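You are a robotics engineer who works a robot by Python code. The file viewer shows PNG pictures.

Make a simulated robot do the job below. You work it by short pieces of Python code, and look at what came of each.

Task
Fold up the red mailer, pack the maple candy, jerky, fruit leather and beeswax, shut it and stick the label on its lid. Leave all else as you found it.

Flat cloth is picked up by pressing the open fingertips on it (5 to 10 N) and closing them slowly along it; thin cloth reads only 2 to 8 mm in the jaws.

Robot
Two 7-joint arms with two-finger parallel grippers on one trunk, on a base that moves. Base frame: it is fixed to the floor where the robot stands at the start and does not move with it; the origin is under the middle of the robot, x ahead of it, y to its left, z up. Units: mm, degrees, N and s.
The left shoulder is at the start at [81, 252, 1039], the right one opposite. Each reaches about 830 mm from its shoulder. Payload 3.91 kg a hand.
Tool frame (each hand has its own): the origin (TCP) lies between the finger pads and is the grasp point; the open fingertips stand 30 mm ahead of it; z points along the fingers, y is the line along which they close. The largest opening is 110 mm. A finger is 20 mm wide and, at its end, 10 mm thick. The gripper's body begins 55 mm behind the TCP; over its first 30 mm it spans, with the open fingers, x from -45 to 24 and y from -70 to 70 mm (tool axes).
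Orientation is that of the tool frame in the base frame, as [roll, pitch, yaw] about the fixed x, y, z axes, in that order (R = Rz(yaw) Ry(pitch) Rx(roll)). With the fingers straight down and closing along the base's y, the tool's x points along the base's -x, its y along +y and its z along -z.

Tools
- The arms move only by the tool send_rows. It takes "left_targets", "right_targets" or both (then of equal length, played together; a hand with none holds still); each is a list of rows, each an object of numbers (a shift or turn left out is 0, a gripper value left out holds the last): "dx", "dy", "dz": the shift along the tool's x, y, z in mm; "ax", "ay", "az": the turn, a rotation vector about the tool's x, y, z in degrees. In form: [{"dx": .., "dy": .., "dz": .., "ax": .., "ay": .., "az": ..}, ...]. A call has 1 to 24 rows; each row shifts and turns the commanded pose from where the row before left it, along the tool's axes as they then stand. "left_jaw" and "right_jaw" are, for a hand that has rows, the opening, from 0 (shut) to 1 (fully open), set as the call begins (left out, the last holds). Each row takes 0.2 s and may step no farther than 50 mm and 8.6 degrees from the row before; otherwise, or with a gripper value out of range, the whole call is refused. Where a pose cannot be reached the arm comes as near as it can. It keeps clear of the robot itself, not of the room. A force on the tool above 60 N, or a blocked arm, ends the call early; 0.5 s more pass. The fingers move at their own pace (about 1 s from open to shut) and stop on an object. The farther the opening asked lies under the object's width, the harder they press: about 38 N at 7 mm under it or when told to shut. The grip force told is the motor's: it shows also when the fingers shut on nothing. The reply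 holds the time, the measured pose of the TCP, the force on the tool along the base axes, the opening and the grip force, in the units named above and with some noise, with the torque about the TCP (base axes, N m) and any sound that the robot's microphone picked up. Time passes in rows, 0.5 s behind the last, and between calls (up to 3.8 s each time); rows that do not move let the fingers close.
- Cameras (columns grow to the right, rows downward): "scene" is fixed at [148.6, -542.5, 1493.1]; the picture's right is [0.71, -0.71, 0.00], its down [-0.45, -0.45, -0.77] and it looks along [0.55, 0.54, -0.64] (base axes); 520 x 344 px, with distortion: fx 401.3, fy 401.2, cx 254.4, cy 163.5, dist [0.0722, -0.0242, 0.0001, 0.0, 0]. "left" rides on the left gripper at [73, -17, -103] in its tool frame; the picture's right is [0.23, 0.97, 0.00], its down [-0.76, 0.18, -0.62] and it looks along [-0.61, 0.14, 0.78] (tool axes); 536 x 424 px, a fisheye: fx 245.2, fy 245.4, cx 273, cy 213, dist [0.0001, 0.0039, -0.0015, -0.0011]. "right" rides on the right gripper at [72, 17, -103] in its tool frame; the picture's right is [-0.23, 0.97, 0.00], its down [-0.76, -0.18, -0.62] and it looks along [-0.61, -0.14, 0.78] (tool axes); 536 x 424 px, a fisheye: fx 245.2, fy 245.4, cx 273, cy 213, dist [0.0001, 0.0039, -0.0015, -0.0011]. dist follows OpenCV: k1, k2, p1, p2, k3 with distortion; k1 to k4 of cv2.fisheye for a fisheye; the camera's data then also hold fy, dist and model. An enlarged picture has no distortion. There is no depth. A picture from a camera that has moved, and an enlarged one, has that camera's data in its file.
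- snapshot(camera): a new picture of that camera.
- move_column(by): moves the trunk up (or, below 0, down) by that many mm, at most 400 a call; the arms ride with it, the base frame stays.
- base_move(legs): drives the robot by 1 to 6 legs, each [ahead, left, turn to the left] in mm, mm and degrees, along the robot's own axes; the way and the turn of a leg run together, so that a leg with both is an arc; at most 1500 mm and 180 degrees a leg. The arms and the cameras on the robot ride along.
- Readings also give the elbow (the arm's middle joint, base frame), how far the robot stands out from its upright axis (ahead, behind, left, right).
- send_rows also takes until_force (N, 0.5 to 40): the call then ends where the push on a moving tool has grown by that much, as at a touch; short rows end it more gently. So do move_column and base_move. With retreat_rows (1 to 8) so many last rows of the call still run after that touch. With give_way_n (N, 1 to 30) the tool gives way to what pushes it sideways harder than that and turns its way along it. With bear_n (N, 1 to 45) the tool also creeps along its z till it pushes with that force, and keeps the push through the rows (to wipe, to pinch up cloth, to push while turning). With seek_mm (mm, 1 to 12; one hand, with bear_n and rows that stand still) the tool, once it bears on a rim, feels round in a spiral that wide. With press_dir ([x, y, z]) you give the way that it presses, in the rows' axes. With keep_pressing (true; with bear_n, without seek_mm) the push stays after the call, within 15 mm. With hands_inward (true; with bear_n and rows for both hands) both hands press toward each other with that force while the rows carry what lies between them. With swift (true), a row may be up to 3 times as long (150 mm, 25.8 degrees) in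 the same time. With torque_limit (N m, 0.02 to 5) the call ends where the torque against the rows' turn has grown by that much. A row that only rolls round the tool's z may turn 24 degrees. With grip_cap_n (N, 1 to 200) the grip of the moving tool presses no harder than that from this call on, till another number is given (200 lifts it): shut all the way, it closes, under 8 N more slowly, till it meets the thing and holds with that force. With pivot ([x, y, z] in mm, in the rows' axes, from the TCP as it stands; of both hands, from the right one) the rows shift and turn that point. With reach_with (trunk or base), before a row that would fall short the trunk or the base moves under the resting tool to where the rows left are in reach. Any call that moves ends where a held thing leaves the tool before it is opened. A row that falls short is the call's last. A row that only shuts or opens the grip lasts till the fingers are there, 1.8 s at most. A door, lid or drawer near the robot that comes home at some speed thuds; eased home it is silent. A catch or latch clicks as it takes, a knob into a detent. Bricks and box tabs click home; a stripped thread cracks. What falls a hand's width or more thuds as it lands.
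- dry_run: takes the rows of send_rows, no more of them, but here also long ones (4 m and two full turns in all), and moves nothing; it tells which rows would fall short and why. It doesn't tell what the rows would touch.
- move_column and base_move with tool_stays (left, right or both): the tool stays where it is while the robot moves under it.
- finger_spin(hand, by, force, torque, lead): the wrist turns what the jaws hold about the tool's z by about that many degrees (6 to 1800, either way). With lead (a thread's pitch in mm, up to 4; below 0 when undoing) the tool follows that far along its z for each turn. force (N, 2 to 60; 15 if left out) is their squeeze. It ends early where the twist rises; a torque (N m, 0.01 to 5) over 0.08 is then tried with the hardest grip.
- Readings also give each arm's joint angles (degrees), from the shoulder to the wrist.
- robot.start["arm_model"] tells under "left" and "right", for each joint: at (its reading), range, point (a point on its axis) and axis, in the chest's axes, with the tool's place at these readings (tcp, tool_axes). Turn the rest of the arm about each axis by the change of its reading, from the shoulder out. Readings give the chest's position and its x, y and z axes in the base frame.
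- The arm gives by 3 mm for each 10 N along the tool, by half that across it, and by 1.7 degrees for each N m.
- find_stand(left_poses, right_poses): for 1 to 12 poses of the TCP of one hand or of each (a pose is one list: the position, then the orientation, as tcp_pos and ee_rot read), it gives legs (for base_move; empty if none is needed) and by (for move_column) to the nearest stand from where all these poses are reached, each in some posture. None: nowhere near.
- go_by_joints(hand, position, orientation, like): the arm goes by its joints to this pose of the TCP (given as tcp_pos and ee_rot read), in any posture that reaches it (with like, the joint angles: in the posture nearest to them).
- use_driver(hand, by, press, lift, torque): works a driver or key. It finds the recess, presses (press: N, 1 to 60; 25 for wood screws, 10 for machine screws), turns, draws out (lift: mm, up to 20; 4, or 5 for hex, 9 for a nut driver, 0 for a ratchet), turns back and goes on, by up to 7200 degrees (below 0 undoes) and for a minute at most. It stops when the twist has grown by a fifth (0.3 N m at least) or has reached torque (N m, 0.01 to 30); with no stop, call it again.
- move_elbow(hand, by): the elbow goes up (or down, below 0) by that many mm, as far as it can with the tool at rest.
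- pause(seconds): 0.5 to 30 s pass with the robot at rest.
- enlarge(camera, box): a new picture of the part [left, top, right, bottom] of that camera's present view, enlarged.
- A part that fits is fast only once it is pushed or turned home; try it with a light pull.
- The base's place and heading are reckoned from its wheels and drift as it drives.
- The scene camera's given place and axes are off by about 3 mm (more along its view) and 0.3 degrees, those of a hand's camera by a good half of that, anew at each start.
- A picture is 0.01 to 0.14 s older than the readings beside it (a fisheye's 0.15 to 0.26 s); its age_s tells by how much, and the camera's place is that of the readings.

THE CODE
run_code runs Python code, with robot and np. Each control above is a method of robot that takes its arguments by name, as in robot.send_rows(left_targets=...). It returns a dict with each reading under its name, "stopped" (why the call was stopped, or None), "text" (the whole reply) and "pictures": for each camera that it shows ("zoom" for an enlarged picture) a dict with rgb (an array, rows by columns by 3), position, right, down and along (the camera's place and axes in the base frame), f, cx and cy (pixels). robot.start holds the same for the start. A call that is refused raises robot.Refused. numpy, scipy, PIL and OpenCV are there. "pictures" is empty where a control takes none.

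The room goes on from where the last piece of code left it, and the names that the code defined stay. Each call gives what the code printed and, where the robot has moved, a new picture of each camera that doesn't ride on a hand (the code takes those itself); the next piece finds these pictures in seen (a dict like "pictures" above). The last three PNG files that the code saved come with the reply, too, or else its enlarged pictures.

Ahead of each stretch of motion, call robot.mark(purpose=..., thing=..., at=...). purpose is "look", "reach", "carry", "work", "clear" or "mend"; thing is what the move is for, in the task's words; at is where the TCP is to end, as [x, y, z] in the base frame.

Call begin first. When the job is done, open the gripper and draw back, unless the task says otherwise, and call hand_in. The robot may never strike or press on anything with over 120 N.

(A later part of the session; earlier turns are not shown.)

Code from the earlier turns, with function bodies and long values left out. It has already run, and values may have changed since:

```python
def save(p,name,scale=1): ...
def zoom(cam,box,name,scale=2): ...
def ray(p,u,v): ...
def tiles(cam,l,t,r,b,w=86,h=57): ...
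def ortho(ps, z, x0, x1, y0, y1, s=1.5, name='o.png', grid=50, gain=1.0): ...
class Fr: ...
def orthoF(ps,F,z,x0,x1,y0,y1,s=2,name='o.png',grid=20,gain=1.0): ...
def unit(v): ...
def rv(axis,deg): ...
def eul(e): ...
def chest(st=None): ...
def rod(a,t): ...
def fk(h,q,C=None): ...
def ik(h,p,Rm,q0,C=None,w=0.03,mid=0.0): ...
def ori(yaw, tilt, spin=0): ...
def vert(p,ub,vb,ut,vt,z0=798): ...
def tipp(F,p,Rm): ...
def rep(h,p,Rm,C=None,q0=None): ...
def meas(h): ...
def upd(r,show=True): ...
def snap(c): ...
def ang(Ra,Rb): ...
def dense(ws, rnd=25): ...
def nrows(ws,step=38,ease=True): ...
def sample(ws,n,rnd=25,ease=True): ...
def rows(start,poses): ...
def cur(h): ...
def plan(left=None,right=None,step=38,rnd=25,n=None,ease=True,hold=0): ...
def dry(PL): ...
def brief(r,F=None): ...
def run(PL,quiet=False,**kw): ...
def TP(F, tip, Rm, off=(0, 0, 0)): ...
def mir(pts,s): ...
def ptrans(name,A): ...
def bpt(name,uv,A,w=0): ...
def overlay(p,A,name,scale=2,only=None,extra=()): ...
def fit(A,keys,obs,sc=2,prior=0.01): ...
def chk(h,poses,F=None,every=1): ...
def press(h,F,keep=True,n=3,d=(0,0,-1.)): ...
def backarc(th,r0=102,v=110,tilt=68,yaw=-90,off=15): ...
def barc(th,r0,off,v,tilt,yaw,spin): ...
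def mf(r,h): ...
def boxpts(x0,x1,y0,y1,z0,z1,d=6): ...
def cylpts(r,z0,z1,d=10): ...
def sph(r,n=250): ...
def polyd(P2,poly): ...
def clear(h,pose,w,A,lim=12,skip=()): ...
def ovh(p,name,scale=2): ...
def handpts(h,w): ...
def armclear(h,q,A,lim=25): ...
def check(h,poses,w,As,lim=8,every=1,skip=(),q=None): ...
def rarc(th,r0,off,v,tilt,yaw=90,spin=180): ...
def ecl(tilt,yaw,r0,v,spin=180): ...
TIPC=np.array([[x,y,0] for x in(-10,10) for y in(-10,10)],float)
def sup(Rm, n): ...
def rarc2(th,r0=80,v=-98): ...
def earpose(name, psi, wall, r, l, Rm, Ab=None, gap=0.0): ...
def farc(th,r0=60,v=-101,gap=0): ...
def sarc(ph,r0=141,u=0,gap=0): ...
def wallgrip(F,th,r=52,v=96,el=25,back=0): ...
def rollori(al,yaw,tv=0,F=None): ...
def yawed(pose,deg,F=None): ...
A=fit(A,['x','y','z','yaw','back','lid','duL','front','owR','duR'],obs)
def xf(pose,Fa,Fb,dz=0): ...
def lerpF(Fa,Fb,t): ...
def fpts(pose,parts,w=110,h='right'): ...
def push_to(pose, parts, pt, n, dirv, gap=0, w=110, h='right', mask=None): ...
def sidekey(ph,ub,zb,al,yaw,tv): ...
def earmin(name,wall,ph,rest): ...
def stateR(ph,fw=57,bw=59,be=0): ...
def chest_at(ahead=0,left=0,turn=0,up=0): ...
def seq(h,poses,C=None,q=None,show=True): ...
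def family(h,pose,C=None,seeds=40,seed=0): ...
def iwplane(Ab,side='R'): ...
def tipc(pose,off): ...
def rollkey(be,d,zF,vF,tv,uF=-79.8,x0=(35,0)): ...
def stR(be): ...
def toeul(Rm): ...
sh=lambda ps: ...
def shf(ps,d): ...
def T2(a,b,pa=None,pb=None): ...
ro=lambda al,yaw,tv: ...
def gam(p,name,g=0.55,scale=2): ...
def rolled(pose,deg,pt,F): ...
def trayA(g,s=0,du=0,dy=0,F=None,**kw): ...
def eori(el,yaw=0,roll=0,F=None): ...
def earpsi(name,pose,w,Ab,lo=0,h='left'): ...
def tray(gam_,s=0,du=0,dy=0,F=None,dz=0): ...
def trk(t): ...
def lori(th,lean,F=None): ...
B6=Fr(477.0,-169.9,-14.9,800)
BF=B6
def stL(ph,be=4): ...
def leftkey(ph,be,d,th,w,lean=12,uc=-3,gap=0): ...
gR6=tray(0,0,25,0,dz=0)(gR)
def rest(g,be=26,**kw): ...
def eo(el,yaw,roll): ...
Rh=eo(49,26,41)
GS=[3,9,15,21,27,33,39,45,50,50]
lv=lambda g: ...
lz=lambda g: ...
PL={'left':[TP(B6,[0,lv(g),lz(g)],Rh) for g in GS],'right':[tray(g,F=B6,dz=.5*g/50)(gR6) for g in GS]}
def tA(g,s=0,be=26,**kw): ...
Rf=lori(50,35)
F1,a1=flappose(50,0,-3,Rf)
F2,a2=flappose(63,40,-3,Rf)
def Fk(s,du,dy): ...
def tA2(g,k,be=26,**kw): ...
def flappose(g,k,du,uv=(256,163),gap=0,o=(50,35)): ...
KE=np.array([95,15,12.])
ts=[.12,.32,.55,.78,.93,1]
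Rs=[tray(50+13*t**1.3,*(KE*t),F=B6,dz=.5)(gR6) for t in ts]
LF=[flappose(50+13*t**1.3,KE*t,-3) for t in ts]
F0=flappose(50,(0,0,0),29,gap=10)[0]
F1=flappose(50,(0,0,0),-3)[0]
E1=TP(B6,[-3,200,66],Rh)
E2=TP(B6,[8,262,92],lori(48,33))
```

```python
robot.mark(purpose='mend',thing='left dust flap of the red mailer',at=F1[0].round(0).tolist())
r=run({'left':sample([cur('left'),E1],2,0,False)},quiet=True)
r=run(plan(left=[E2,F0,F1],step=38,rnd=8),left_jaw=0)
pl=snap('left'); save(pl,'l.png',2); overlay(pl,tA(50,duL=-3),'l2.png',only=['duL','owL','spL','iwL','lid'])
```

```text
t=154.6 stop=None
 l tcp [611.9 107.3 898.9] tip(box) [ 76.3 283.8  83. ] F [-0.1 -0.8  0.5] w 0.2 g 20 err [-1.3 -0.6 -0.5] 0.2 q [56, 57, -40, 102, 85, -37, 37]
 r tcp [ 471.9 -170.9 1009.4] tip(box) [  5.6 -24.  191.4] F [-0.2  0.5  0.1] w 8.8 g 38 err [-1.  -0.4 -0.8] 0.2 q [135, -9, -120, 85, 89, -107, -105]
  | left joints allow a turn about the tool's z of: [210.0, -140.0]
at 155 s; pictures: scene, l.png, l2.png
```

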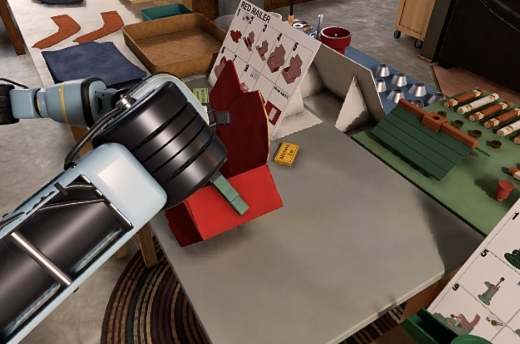

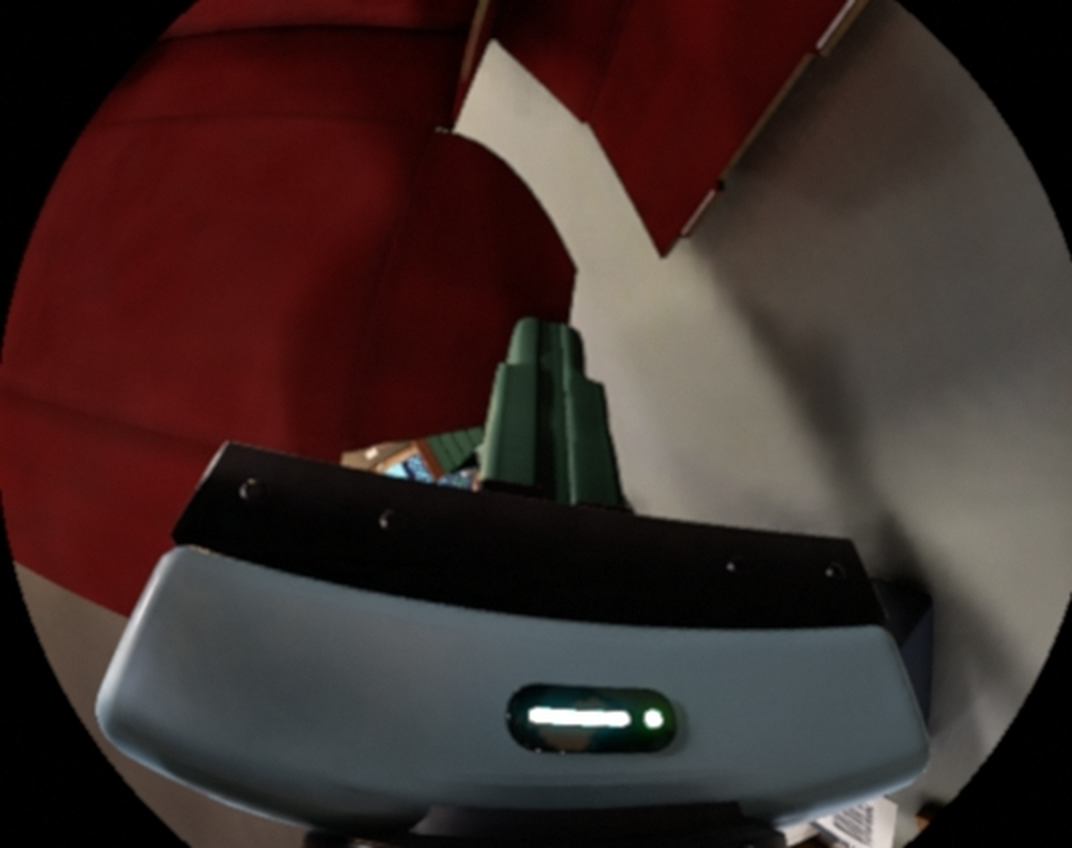

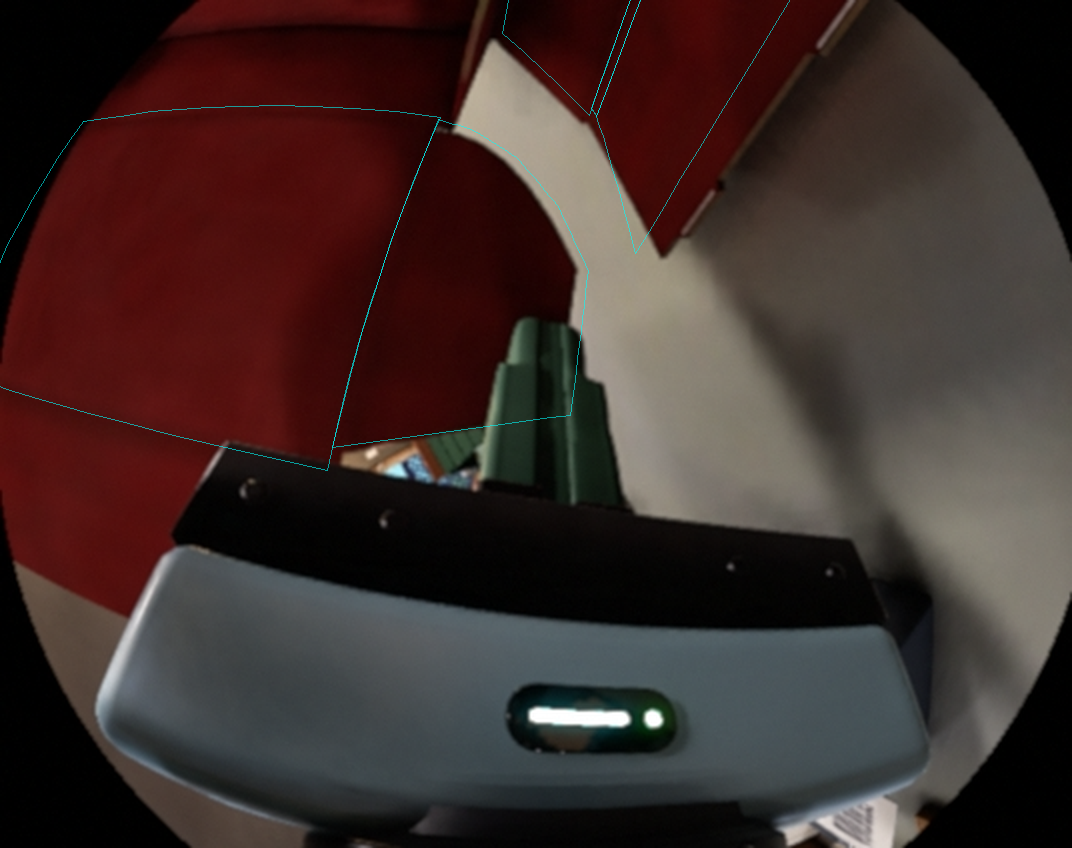

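```python
pr=snap('right'); gam(pr,'r.png',0.6)
Ab=tA(50,duL=-3)
obs=[(pl,'iwL',(70.5,280),(663,257)),(pl,'iwL',(56,282),(686,236)),(pl,'iwL',(24,282),(722,184)),(pl,'iwL',(-24,282),(820,53)),(pl,'owL',(77,197.5),(583,122)),(pl,'owL',(77,119),(493,39)),(pl,'back',(155,115.5),(455,131)),(pl,'duL',(218,178),(576,269)),(pl,'lid',(304,107.5),(340,468))]
Af=fit(Ab,['x','y','z','owL','iwL','duL'],obs); print(np.array([Af[k]-Ab[k] for k in 'xyz'])@B6.R)
print('edge',B6.l(bpt('iwL',(0,280),Af)).round(1),'spine',B6.l(bpt('owL',(0,197.5),Af)).round(1),'crease',B6.l(bpt('owL',(0,119),Af)).round(1))
overlay(pr,Af,'r2.png',only=['owL','spL','iwL','duL'])
```

```text
{'x': 493.9, 'y': -133.4, 'z': 893.9, 'owL': 49.5, 'iwL': 1.3, 'duL': -0.4} res [0.9 1.2 2.3 2.3 0.3 2.9 1.3 2.  3.8]
[ 6.97093132 -2.91416602  0.28983482]
edge [  7.  274.7  21.7] spine [  7.  194.6   2.1] crease [  7.  116.1   2.8]
at 155 s; pictures: r.png, r2.png
```

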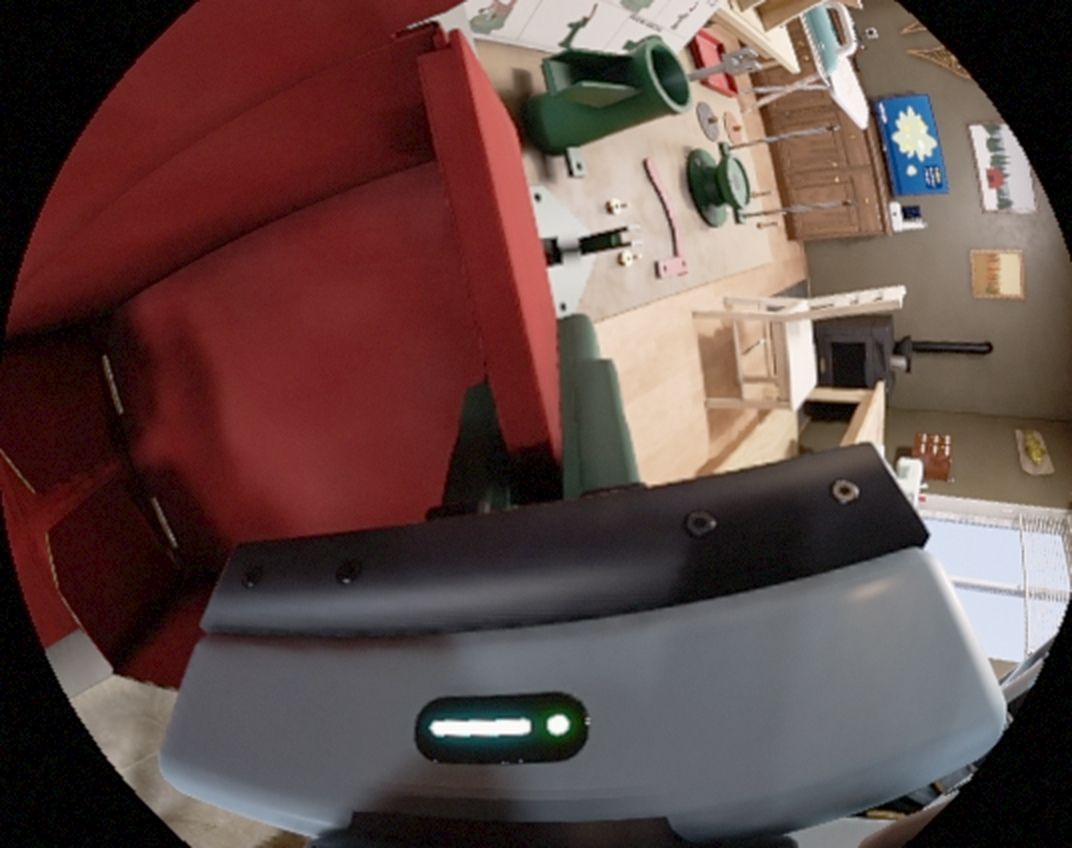

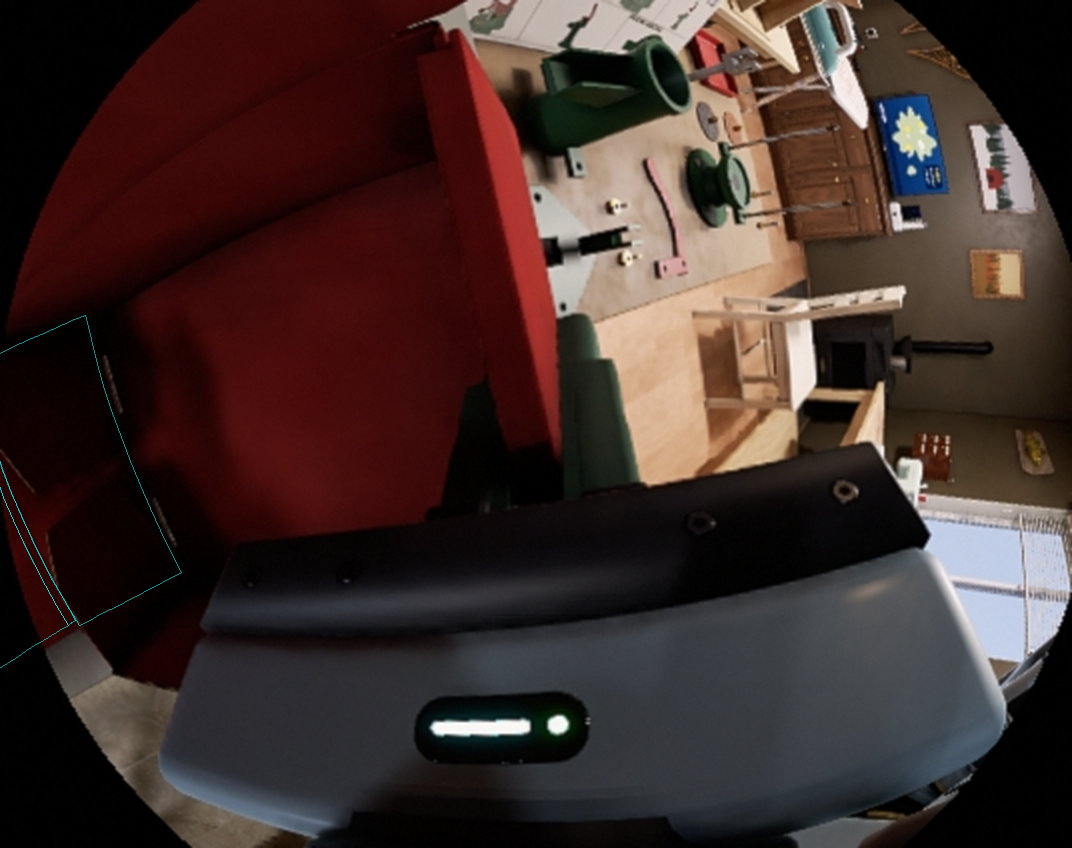

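```python
KE=np.array([105,18,15.]); GE=65
ts=[.1,.26,.43,.6,.77,.92,1,1]
Rs=[tray(50+(GE-50)*t**1.3,*(KE*t),F=B6,dz=.5)(gR6) for t in ts]
LF=[flappose(50+(GE-50)*t**1.3,KE*t,-3,uv=(256,161)) for t in ts]
check('left',[x[0] for x in LF[::2]],2,[x[1] for x in LF[::2]],lim=12)
PL={'left':[x[0] for x in LF],'right':Rs}
if 'short' not in dry(PL)['text']:
    robot.mark(purpose='mend',thing='left side wall of the red mailer',at=PL['right'][-1][0].round(0).tolist())
    r=run(PL,torque_limit=0.9); print(r['right_ft_torque'])
    pl=snap('left'); gam(pl,'l.png',0.7); overlay(pl,tA2(GE,KE,14,duL=-3),'l2.png',only=['duL','owL','spL','iwL','lid'])
```

```text
l 0 [ 75. 276.  83.] q [55, 57, -40, 105, 79, -36, 44]  tip+-duL 0; tip--duL 0; fin--duL 12
l 1 [ 65. 252.  70.] q [50, 52, -37, 110, 60, -38, 60]  tip+-duL 0; tip--duL 0; fin--duL 12
l 2 [ 54. 227.  53.] q [43, 46, -33, 114, 43, -42, 71]  tip+-duL 1; tip--duL 0; fin--duL 12
l 3 [ 46. 208.  40.] q [39, 40, -32, 116, 32, -45, 77]  tip+-duL 1; tip--duL 0; fin--duL 12
dry 8 rows: every row is in reach
t=156.5 stop=None
 l tcp [558.4  38.3 854.9] tip(box) [ 46.6 208.3  39.2] F [-0.7  0.1  0. ] w 0.2 g 20 err [ 0.8  0.2 -0.7] 0.2 q [43, 44, -37, 116, 31, -43, 82]
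 r tcp [ 495.  -224.1 1034.6] tip(box) [ 47.7 -70.  222.8] F [1.1 1.1 0.6] w 8.8 g 38 err [ 0.7 -0.2  0.2] 0.6 q [142, -7, -128, 93, 78, -104, -117]
  | left joints allow a turn about the tool's z of: [360.0, -150.0]
  | right joints allow a turn about the tool's z of: [290.0, -50.0]
[0.12, -0.01, -0.17]
at 157 s; pictures: scene, l.png, l2.png
```

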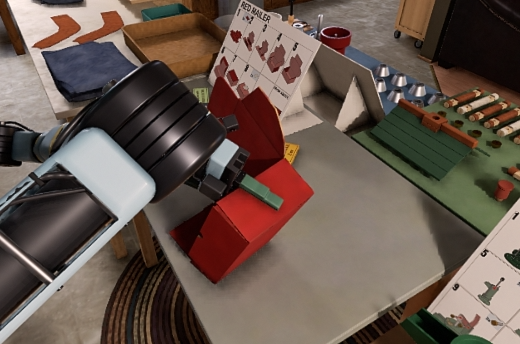

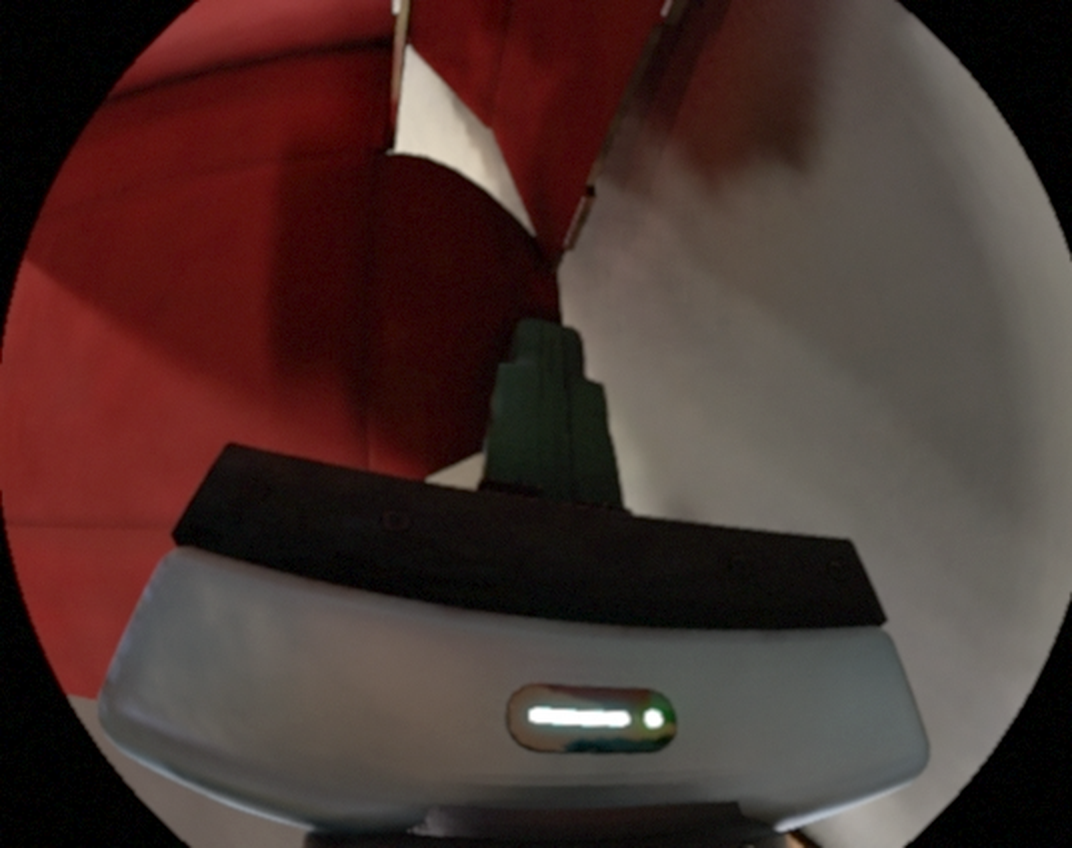

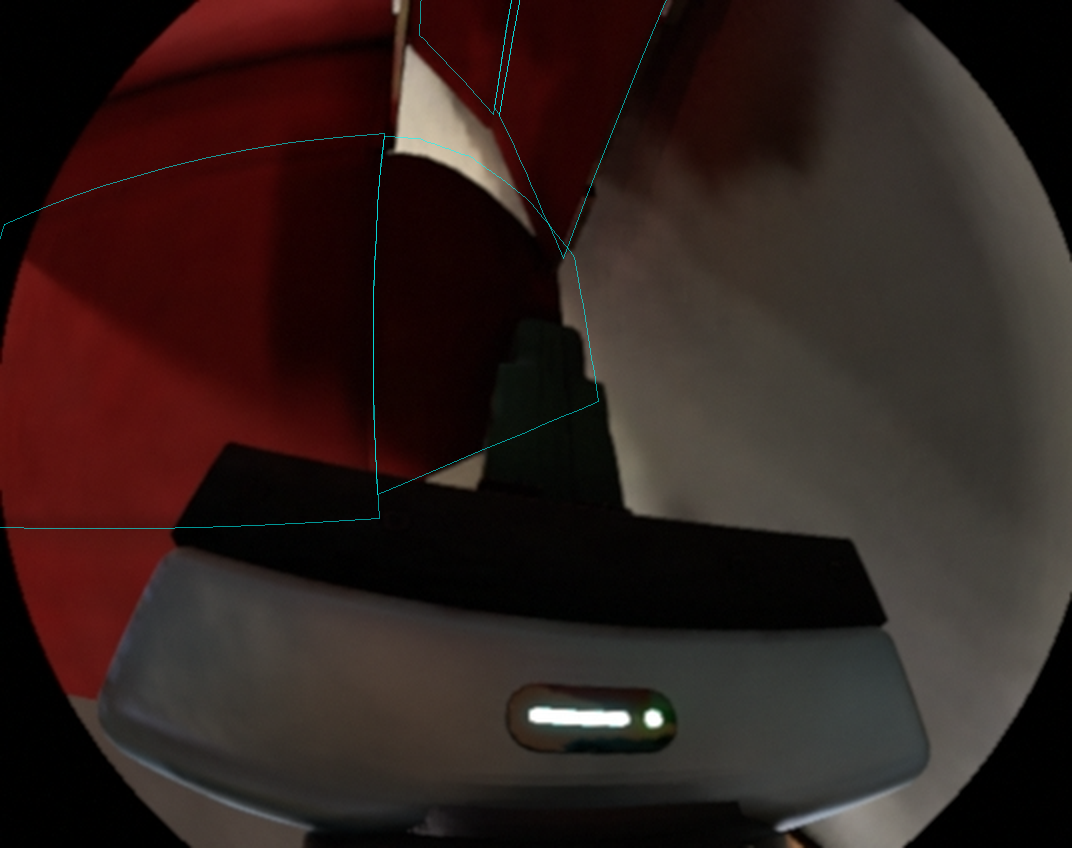

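```python
pz=robot.enlarge(camera='left',box=[180,10,330,170])['pictures']['zoom']; gam(pz,'l1.png',0.5)
```

```text
at 157 s; pictures: l1.png
```

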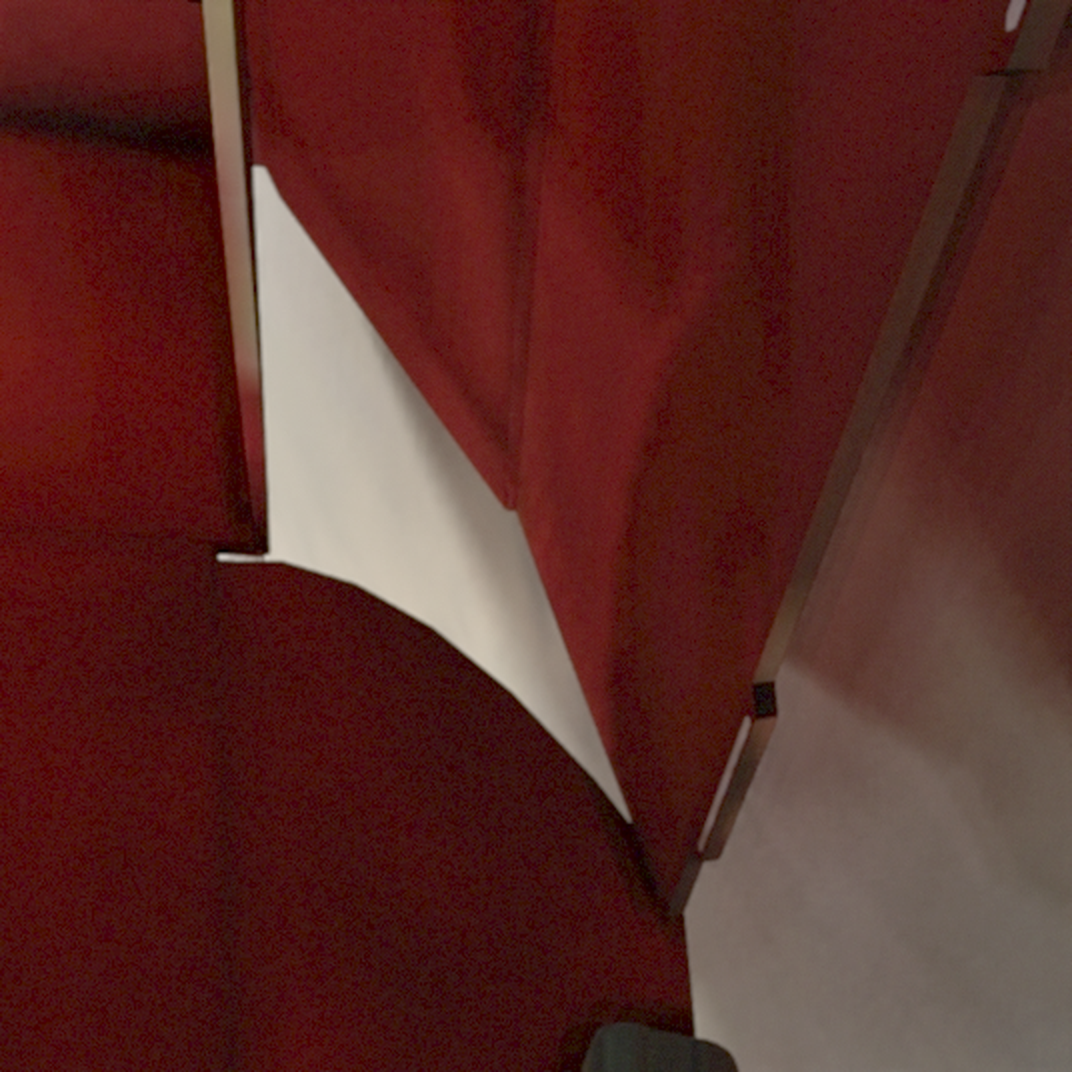

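```python
FK=Fk(*KE); Ab=tA2(GE,KE,14,duL=-3)
obs=[(pz,'iwL',(70.5,280),(664,910)),(pz,'iwL',(56,283),(703,852)),(pz,'iwL',(24,283),(757,683)),(pz,'iwL',(-24,280),(978,75)),(pz,'owL',(77,197.5),(511,506)),(pz,'owL',(77,119),(268,165)),(pz,'back',(155,115.5),(258,552)),(pz,'lid',(156,107.5),(219,556))]
Af=fit(Ab,['x','y','z','owL','iwL','back'],obs); print(np.array([Af[k]-Ab[k] for k in 'xyz'])@FK.R)
print('edge',FK.l(bpt('iwL',(70.5,280),Af)).round(1),'spine',FK.l(bpt('owL',(0,197.5),Af)).round(1),'crease',FK.l(bpt('owL',(0,119),Af)).round(1))
# flap plane near flat: back-project its outline into flap coordinates
for du,ld in ((-3,1),(-8,-1),(4,-1)):
    B_=dict(Af,duL=du,lid=ld); o=bpt('duL',(0,0),B_); ex=bpt('duL',(1,0),B_)-o; ey=bpt('duL',(0,1),B_)-o; n=np.cross(ex,ey); out=[]
    for px in ((285,563),(355,585),(435,630),(510,692),(630,822),(683,915),(693,1030)):
        d=ray(pz,px[0]/2-.5,px[1]/2-.5); X=pz['position']+d*((o-pz['position'])@n)/(d@n); out.append((round((X-o)@ex),round((X-o)@ey)))
    X=bpt('iwL',(70.5,280),Af); print(du,ld,out,'iw corner in flap coords',round((X-o)@ex),round((X-o)@ey),round((X-o)@n))
```

```text
{'x': 506.0, 'y': -212.0, 'z': 914.3, 'owL': 62.7, 'iwL': 10.0, 'back': 86.4} res [1.  1.6 1.2 1.9 0.4 1.4 1.3 0.7]
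[ 7.92617088 -0.71566461  3.97397115]
edge [ 78.4 276.7  23.2] spine [  7.9 196.7   3.3] crease [  7.9 118.3   6.5]
-3 1 [(156, 118), (159, 129), (166, 141), (177, 153), (201, 171), (218, 178), (238, 177)] iw corner in flap coords 227 170 18
-8 -1 [(155, 118), (157, 129), (164, 142), (174, 154), (196, 173), (213, 181), (234, 180)] iw corner in flap coords 227 168 26
4 -1 [(157, 118), (161, 129), (170, 141), (181, 152), (205, 169), (221, 176), (241, 176)] iw corner in flap coords 227 172 13
at 157 s; pictures: none, as the robot has not moved
```

```python
def leftkey2(F,ph,be,d,th,lean,w=0,uc=0,gap=0):
    # panel angles in the world (crease on the table), in planar frame F
    global BF
    old=BF; BF=F
    Ab=dict(A,x=F.o[0],y=F.o[1],yaw=F.a,z=802.5,roll=0,pitch=0,owL=ph,spL=be/2,iwL=be/2)
    o,e,n=iwplane(Ab,'L'); pt=o+e*d; pt[0]=uc
    ps=TP(F,pt,lori(th,lean,F),(0,-(w/2+10),0))
    for i in range(4): ps=push_to(ps,['tip-','fin-'],o,n,n,gap=gap,w=w,h='left',mask=lambda X:((X-o)@e)<77)
    low=fpts(ps,['tip+','tip-'],w,'left')[:,2].min(); tp=tipc(ps,(0,0,0)); BF=old
    print('ph %d be %d tip'%(ph,be),tp.round(1),'low %.1f'%low); return ps
C0=TP(FK,[38,305,36],lori(46,28,FK)); C1=TP(FK,[2,300,13],lori(33,6,FK)); C2=TP(FK,[0,283,9.8],lori(32,5,FK))
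print(fpts(C2,['tip+','tip-'],0,'left')[:,2].min())
CK=[leftkey2(FK,0,22,68,35,5),leftkey2(FK,0,31,60,43,6),leftkey2(FK,1,39,48,50,8),leftkey2(FK,3,42,38,52,10)]
check('left',sample([cur('left'),C0,C1,C2],6,6,False),2,tA2(GE,KE,14,duL=10),lim=14)
check('left',CK,2,[tA2(GE,KE,b,duL=10) for b in (22,31,40,44)],lim=12)
UK=[(14,52,.8,43,36,48),(32,36,.55,44,34,41),(52,20,.3,45,32,32),(72,7,.1,47,31,23),(89,0,0,50,30,16)]
UL=[leftkey2(Fk(*(KE*t)),ph,be,d,th,12,uc=-3) for ph,g,t,be,d,th in UK]
UR=[tray(g,*(KE*t),F=B6,dz=.5+2.5*np.sin(np.pi*t)-1.4*(1-t)**4)(gR6) for ph,g,t,be,d,th in UK]
check('left',UL,2,[dict(tA2(g,KE*t,be,duL=14),owL=ph+g) for ph,g,t,be,d,th in UK],lim=12)
```

```text
3.7616847406053466
ph 0 be 22 tip [  0.  277.7  15.7] low 9.2
ph 0 be 31 tip [ -0.  265.8  21.9] low 14.3
ph 1 be 39 tip [ -0.  251.3  23.3] low 14.7
ph 3 be 42 tip [ -0.  239.6  24.3] low 15.4
l 0 [ 16. 205.  37.] q [43, 47, -39, 120, 36, -47, 80]  
l 1 [  1. 201.  32.] q [46, 49, -41, 121, 43, -51, 77]  
l 2 [ -7. 197.  26.] q [50, 49, -43, 119, 50, -55, 74]  
l 3 [-15. 194.  21.] q [54, 48, -45, 117, 56, -60, 71]  tip+-TABLE 12; tip--iwL 14
l 4 [-23. 191.  15.] q [58, 48, -48, 115, 62, -64, 68]  tip+-TABLE 8; tip--iwL 12
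l 5 [-24. 172.  10.] q [62, 44, -52, 113, 63, -67, 69]  tip+-iwL 10; tip+-TABLE 3; tip--iwL 0; tip--TABLE 10; fin--iwL 14
l 0 [-23. 167.  16.] q [57, 43, -46, 113, 63, -68, 66]  tip+-iwL 11; tip+-TABLE 9; tip--iwL 0; fin--iwL 9
l 1 [-20. 156.  22.] q [54, 43, -44, 113, 66, -59, 63]  tip+-iwL 11; fin+-iwL 12; tip--iwL 0; fin--iwL 3
l 2 [-16. 142.  23.] q [50, 43, -43, 113, 66, -51, 61]  tip--iwL 3; fin--iwL 0
l 3 [-13. 131.  24.] q [49, 41, -43, 113, 62, -49, 63]  tip+-iwL 10; fin+-iwL 12; tip--iwL 0; fin--iwL 0
ph 14 be 43 tip [ -3.  229.1  46. ] low 37.1
ph 32 be 44 tip [ -3.  208.4  74.5] low 66.4
ph 52 be 45 tip [ -3.  177.5  97.1] low 90.0
ph 72 be 47 tip [ -3.  140.7 108.4] low 102.6
ph 89 be 50 tip [ -3.  107.9 106.9] low 102.1
l 0 [-11. 142.  46.] q [53, 43, -43, 116, 63, -55, 65]  tip+-iwL 11; tip--iwL 0; fin--iwL 0
l 1 [ -6. 149.  75.] q [62, 43, -46, 116, 66, -65, 65]  tip+-iwL 10; tip--iwL 0; fin--iwL 5
l 2 [ -2. 146.  97.] q [74, 41, -52, 114, 68, -74, 67]  tip+-iwL 9; tip--iwL 0; fin--iwL 9
l 3 [ -2. 130. 108.] q [84, 37, -61, 112, 68, -81, 70]  tip+-iwL 7; tip--iwL 0
l 4 [ -3. 108. 107.] q [93, 32, -71, 110, 68, -84, 74]  tip+-iwL 5; tip--iwL 0
at 157 s; pictures: none, as the robot has not moved
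```

```python
C1b=TP(FK,[0,292,10.5],lori(32,5,FK))
robot.mark(purpose='reach',thing='left inner wall of the red mailer',at=C2[0].round(0).tolist())
r=run(plan(left=[C0,C1,C1b],step=28,rnd=8,hold=1))
print(FK.l(meas('left')[0]+30*meas('left')[1][:,2]))
pl=snap('left'); gam(pl,'l.png',0.7)
pz=robot.enlarge(camera='left',box=[190,80,330,220])['pictures']['zoom']; gam(pz,'l1.png',0.6)
```

```text
t=158.7 stop=None
 l tcp [495.8  27.1 834.7] tip(box) [-26.  180.6   9.3] F [0.3 0.9 0.2] w 0.2 g 20 err [ 0.7 -0.7 -1.1] 0.3 q [60, 45, -50, 112, 64, -68, 67]
 r tcp [ 494.9 -224.4 1034.8] tip(box) [ 47.8 -70.1 222.9] F [-0.  -0.3  0.3] w 8.8 g 38 err [ 0.6 -0.5  0.4] 0.6 q [141, -7, -129, 93, 77, -104, -117]
  | left joints allow a turn about the tool's z of: [250.0, -150.0]
[  0.64442025 291.34403766   9.29603046]
at 159 s; pictures: scene, l.png, l1.png
```

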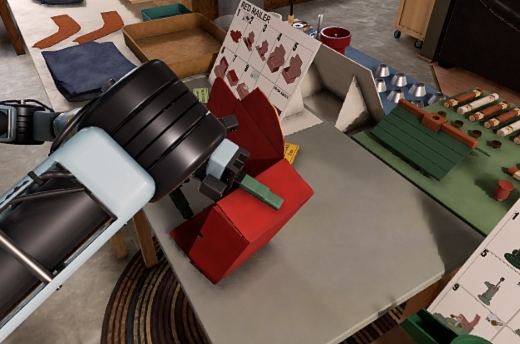

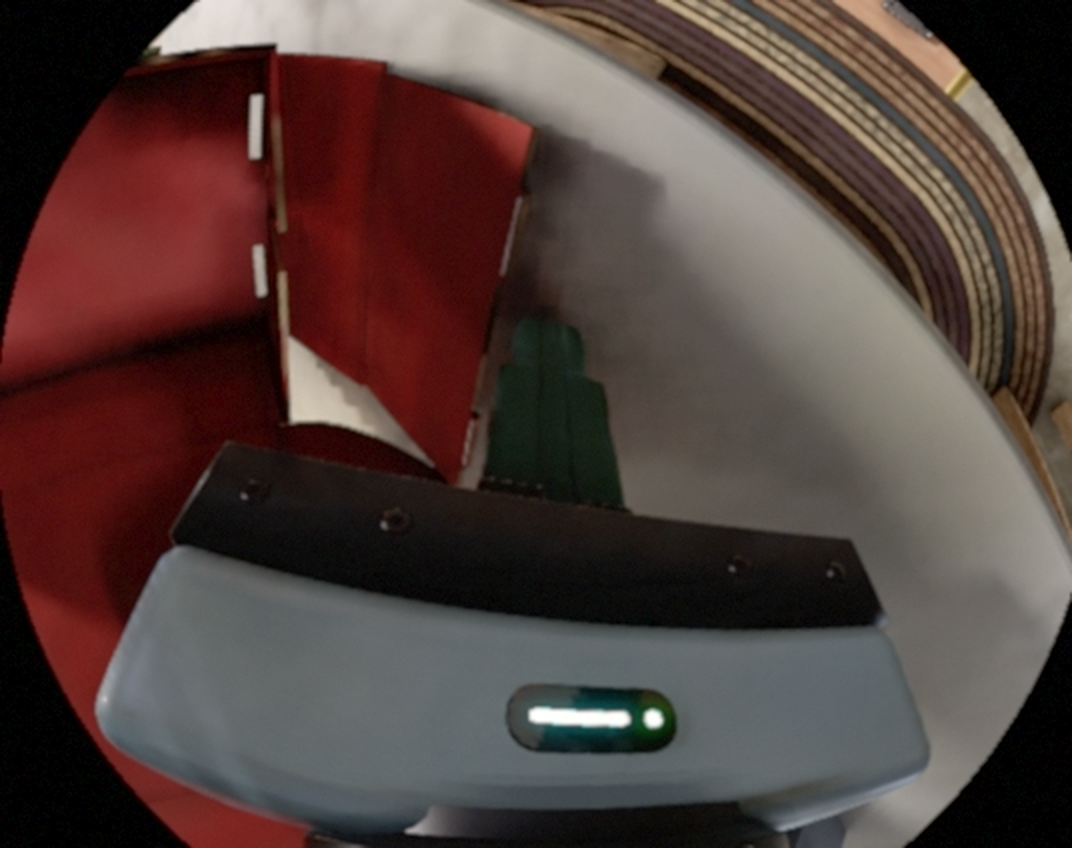

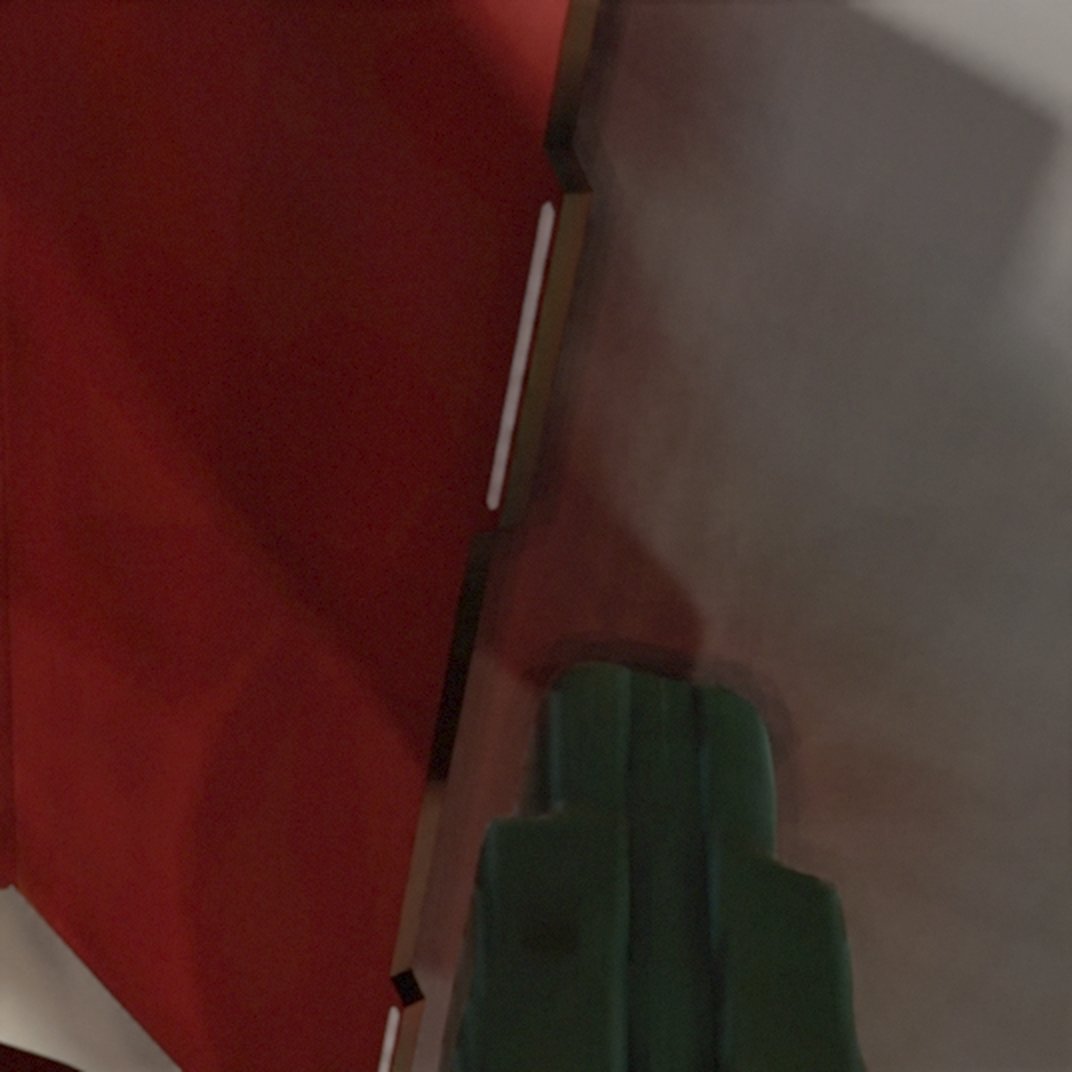

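```python
C2=TP(FK,[0,281,10.8],lori(32,5,FK))
robot.mark(purpose='work',thing='left side wall of the red mailer',at=CK[-1][0].round(0).tolist())
r=run(plan(left=[C2]+CK,step=16,rnd=3,hold=1),until_force=6)
pl=snap('left'); gam(pl,'l.png',0.7); overlay(pl,dict(tA2(GE,KE,42,duL=10),owL=GE+3),'l2.png',only=['duL','owL','spL','iwL','lid'])
```

```text
t=161.3 stop=None
 l tcp [492.6 -15.8 841. ] tip(box) [-13.5 131.7  22.9] F [-0.8  3.2  2.1] w 0.2 g 20 err [ 0.1  1.3 -1.5] 0.2 q [50, 42, -44, 113, 63, -48, 63]
 r tcp [ 493.7 -224.5 1033.8] tip(box) [ 46.7 -70.8 222.6] F [ 1.  -2.4  0.7] w 8.8 g 37 err [-0.6 -0.6 -0.6] 1.0 q [141, -7, -129, 93, 77, -104, -117]
  | left joints allow a turn about the tool's z of: [360.0, -140.0]
at 161 s; pictures: scene, l.png, l2.png
```

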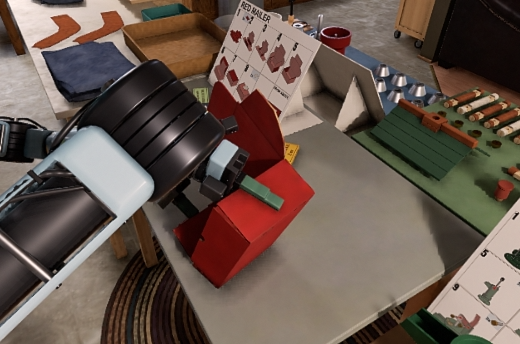

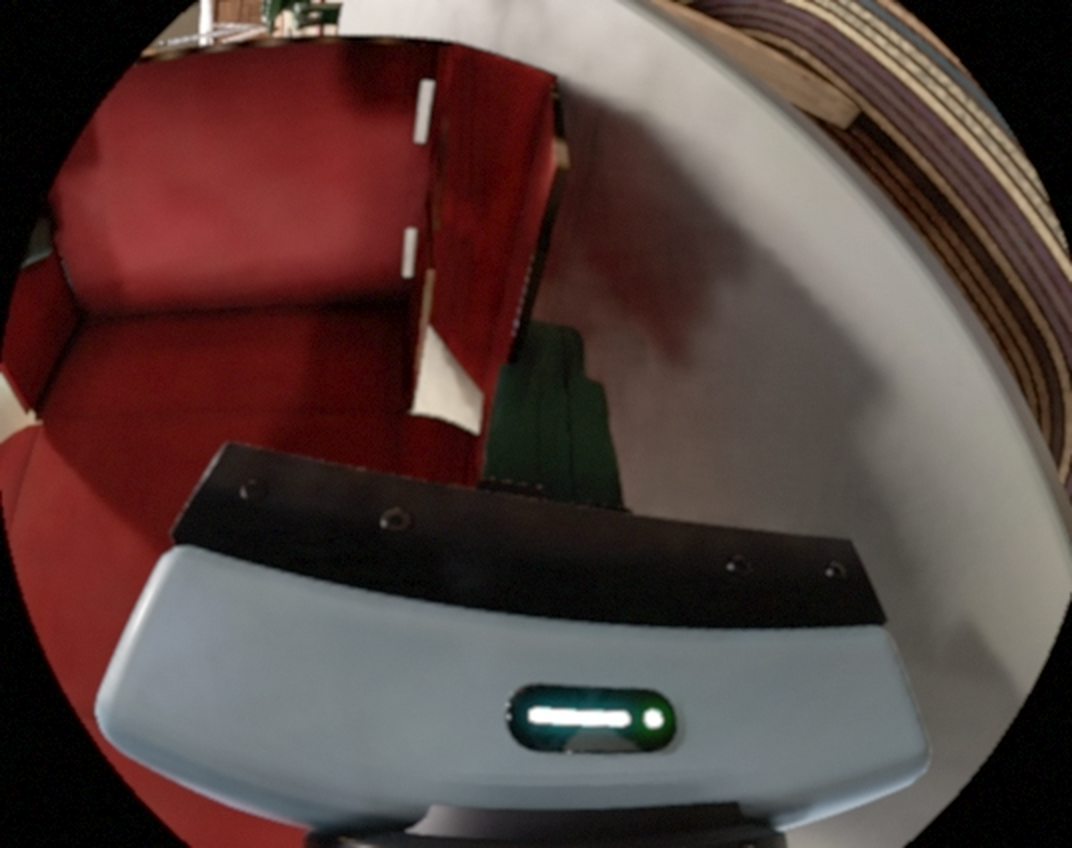

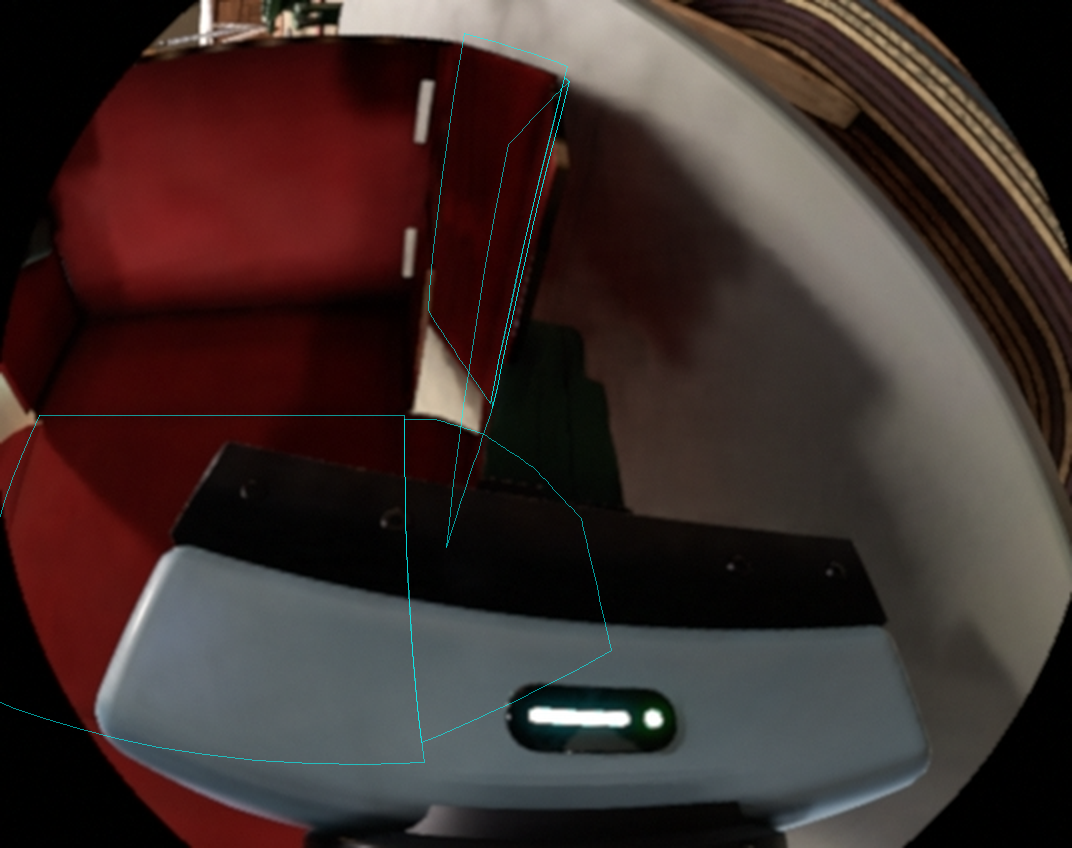

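```python
UK=[(3,65,1.,47,62,54),(15,53,.82,48,52,53),(32,36,.55,46,40,45),(52,20,.3,45,33,34),(72,7,.1,47,31,24),(89,0,0,50,30,16)]
UL=[leftkey2(Fk(*(KE*t)),ph,be,d,th,12,uc=-3) for ph,g,t,be,d,th in UK]
UR=[tray(g,*(KE*t),F=B6,dz=.5+2.5*np.sin(np.pi*t)-1.4*(1-t)**4)(gR6) for ph,g,t,be,d,th in UK]
def sub(a,b,n): return sample([a,b],n,0,False)
Ls=[];Rs=[];pl_,pr_=cur('left'),cur('right')
for l_,r_,n in zip(UL,UR,(2,3,3,3,3,3)):
    Ls+=sub(pl_,l_,n); Rs+=sub(pr_,r_,n); pl_,pr_=l_,r_
PL={'left':Ls+Ls[-1:],'right':Rs+Rs[-1:]}
if 'short' not in dry(PL)['text']:
    robot.mark(purpose='work',thing='left side wall of the red mailer',at=Ls[-1][0].round(0).tolist())
    r=run({h:PL[h][:8] for h in PL},torque_limit=0.9); print(r['right_ft_torque'])
    pl=snap('left'); gam(pl,'l.png',0.7)
```

```text
ph 3 be 47 tip [ -3.  250.9  46.6] low 37.3
ph 15 be 48 tip [ -3.  232.3  63.3] low 54.1
ph 32 be 46 tip [ -3.  208.1  80.3] low 71.7
ph 52 be 45 tip [ -3.  177.2  97.8] low 90.5
ph 72 be 47 tip [ -3.  140.6 108.3] low 102.3
ph 89 be 50 tip [ -3.  107.9 106.9] low 102.1
dry 18 rows: every row is in reach
t=163.5 stop=None
 l tcp [508.3  -1.1 900.5] tip(box) [ -4.  151.5  79.8] F [-0.3  1.9  0.5] w 0.2 g 20 err [ 2.4  1.9 -0.5] 0.3 q [61, 45, -45, 115, 70, -60, 62]
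 r tcp [ 480.1 -280.5  976.7] tip(box) [  44.  -121.3  154.1] F [-0.  -1.8 -1.4] w 8.8 g 38 err [ 0.9 -1.6 -0.5] 0.2 q [137, 14, -124, 102, 76, -88, -108]
  | left joints allow a turn about the tool's z of: [240.0, -150.0]
  | right joints allow a turn about the tool's z of: [290.0, -60.0]
[-0.06, -0.02, -0.04]
at 163 s; pictures: scene, l.png
```

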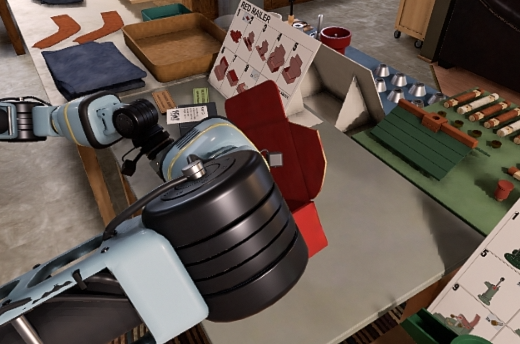

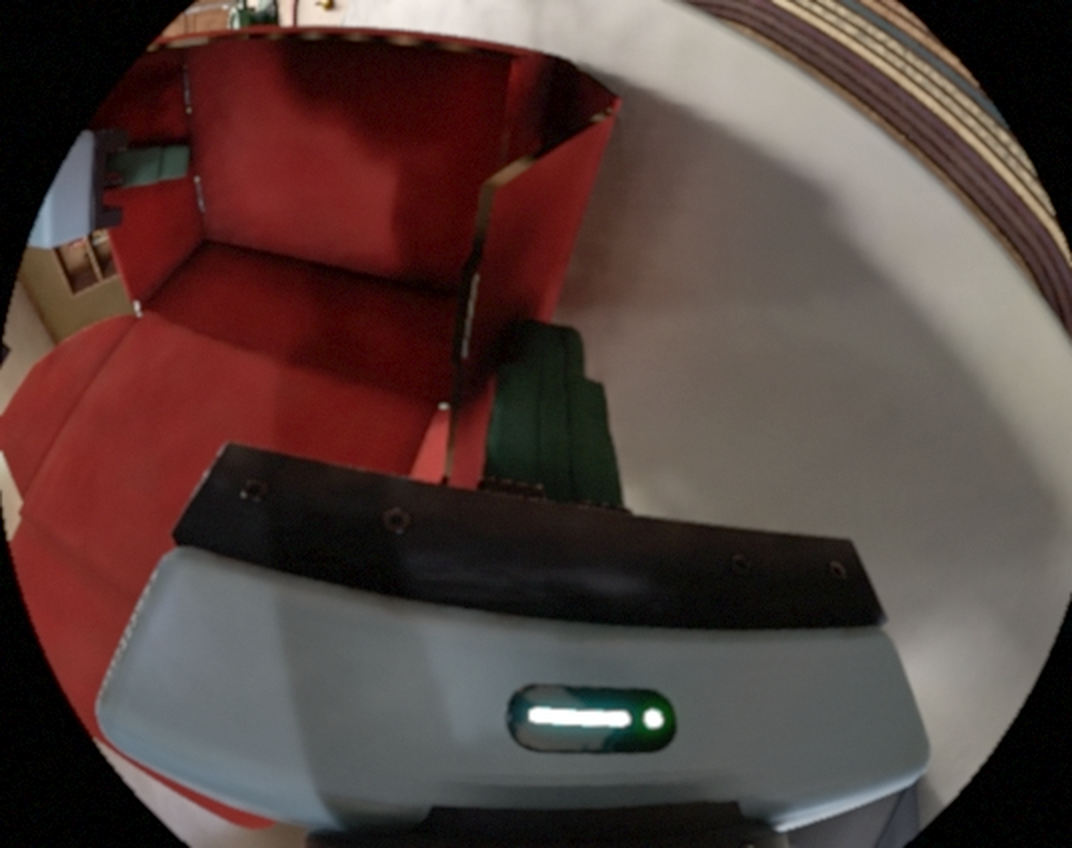

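```python
r=run({h:PL[h][8:] for h in PL},torque_limit=1.2); print(r['right_ft_torque'])
pl=snap('left'); gam(pl,'l.png',0.7)
p2=zoom('scene',[140,140,310,270],'s1.png')
pr=snap('right'); gam(pr,'r.png',0.7)
```

```text
t=165.7 stop=None
 l tcp [498.  -55.1 936.3] tip(box) [ -2.9 108.2 108.1] F [0.1 0.3 3.9] w 0.2 g 20 err [0.1 0.3 1.2] 0.2 q [84, 28, -59, 110, 62, -92, 70]
 r tcp [ 443.8 -282.8  845.9] tip(box) [   7.5 -117.8   17.8] F [ 2.8 -3.5  7.6] w 8.9 g 38 err [ 0.6 -0.5  3.6] 0.6 q [122, 33, -123, 111, 61, -59, -90]
  | left joints allow a turn about the tool's z of: [250.0, -120.0]
  | right joints allow a turn about the tool's z of: [350.0, -90.0]
[0.22, 0.43, 0.08]
at 166 s; pictures: scene, l.png, s1.png, r.png
```

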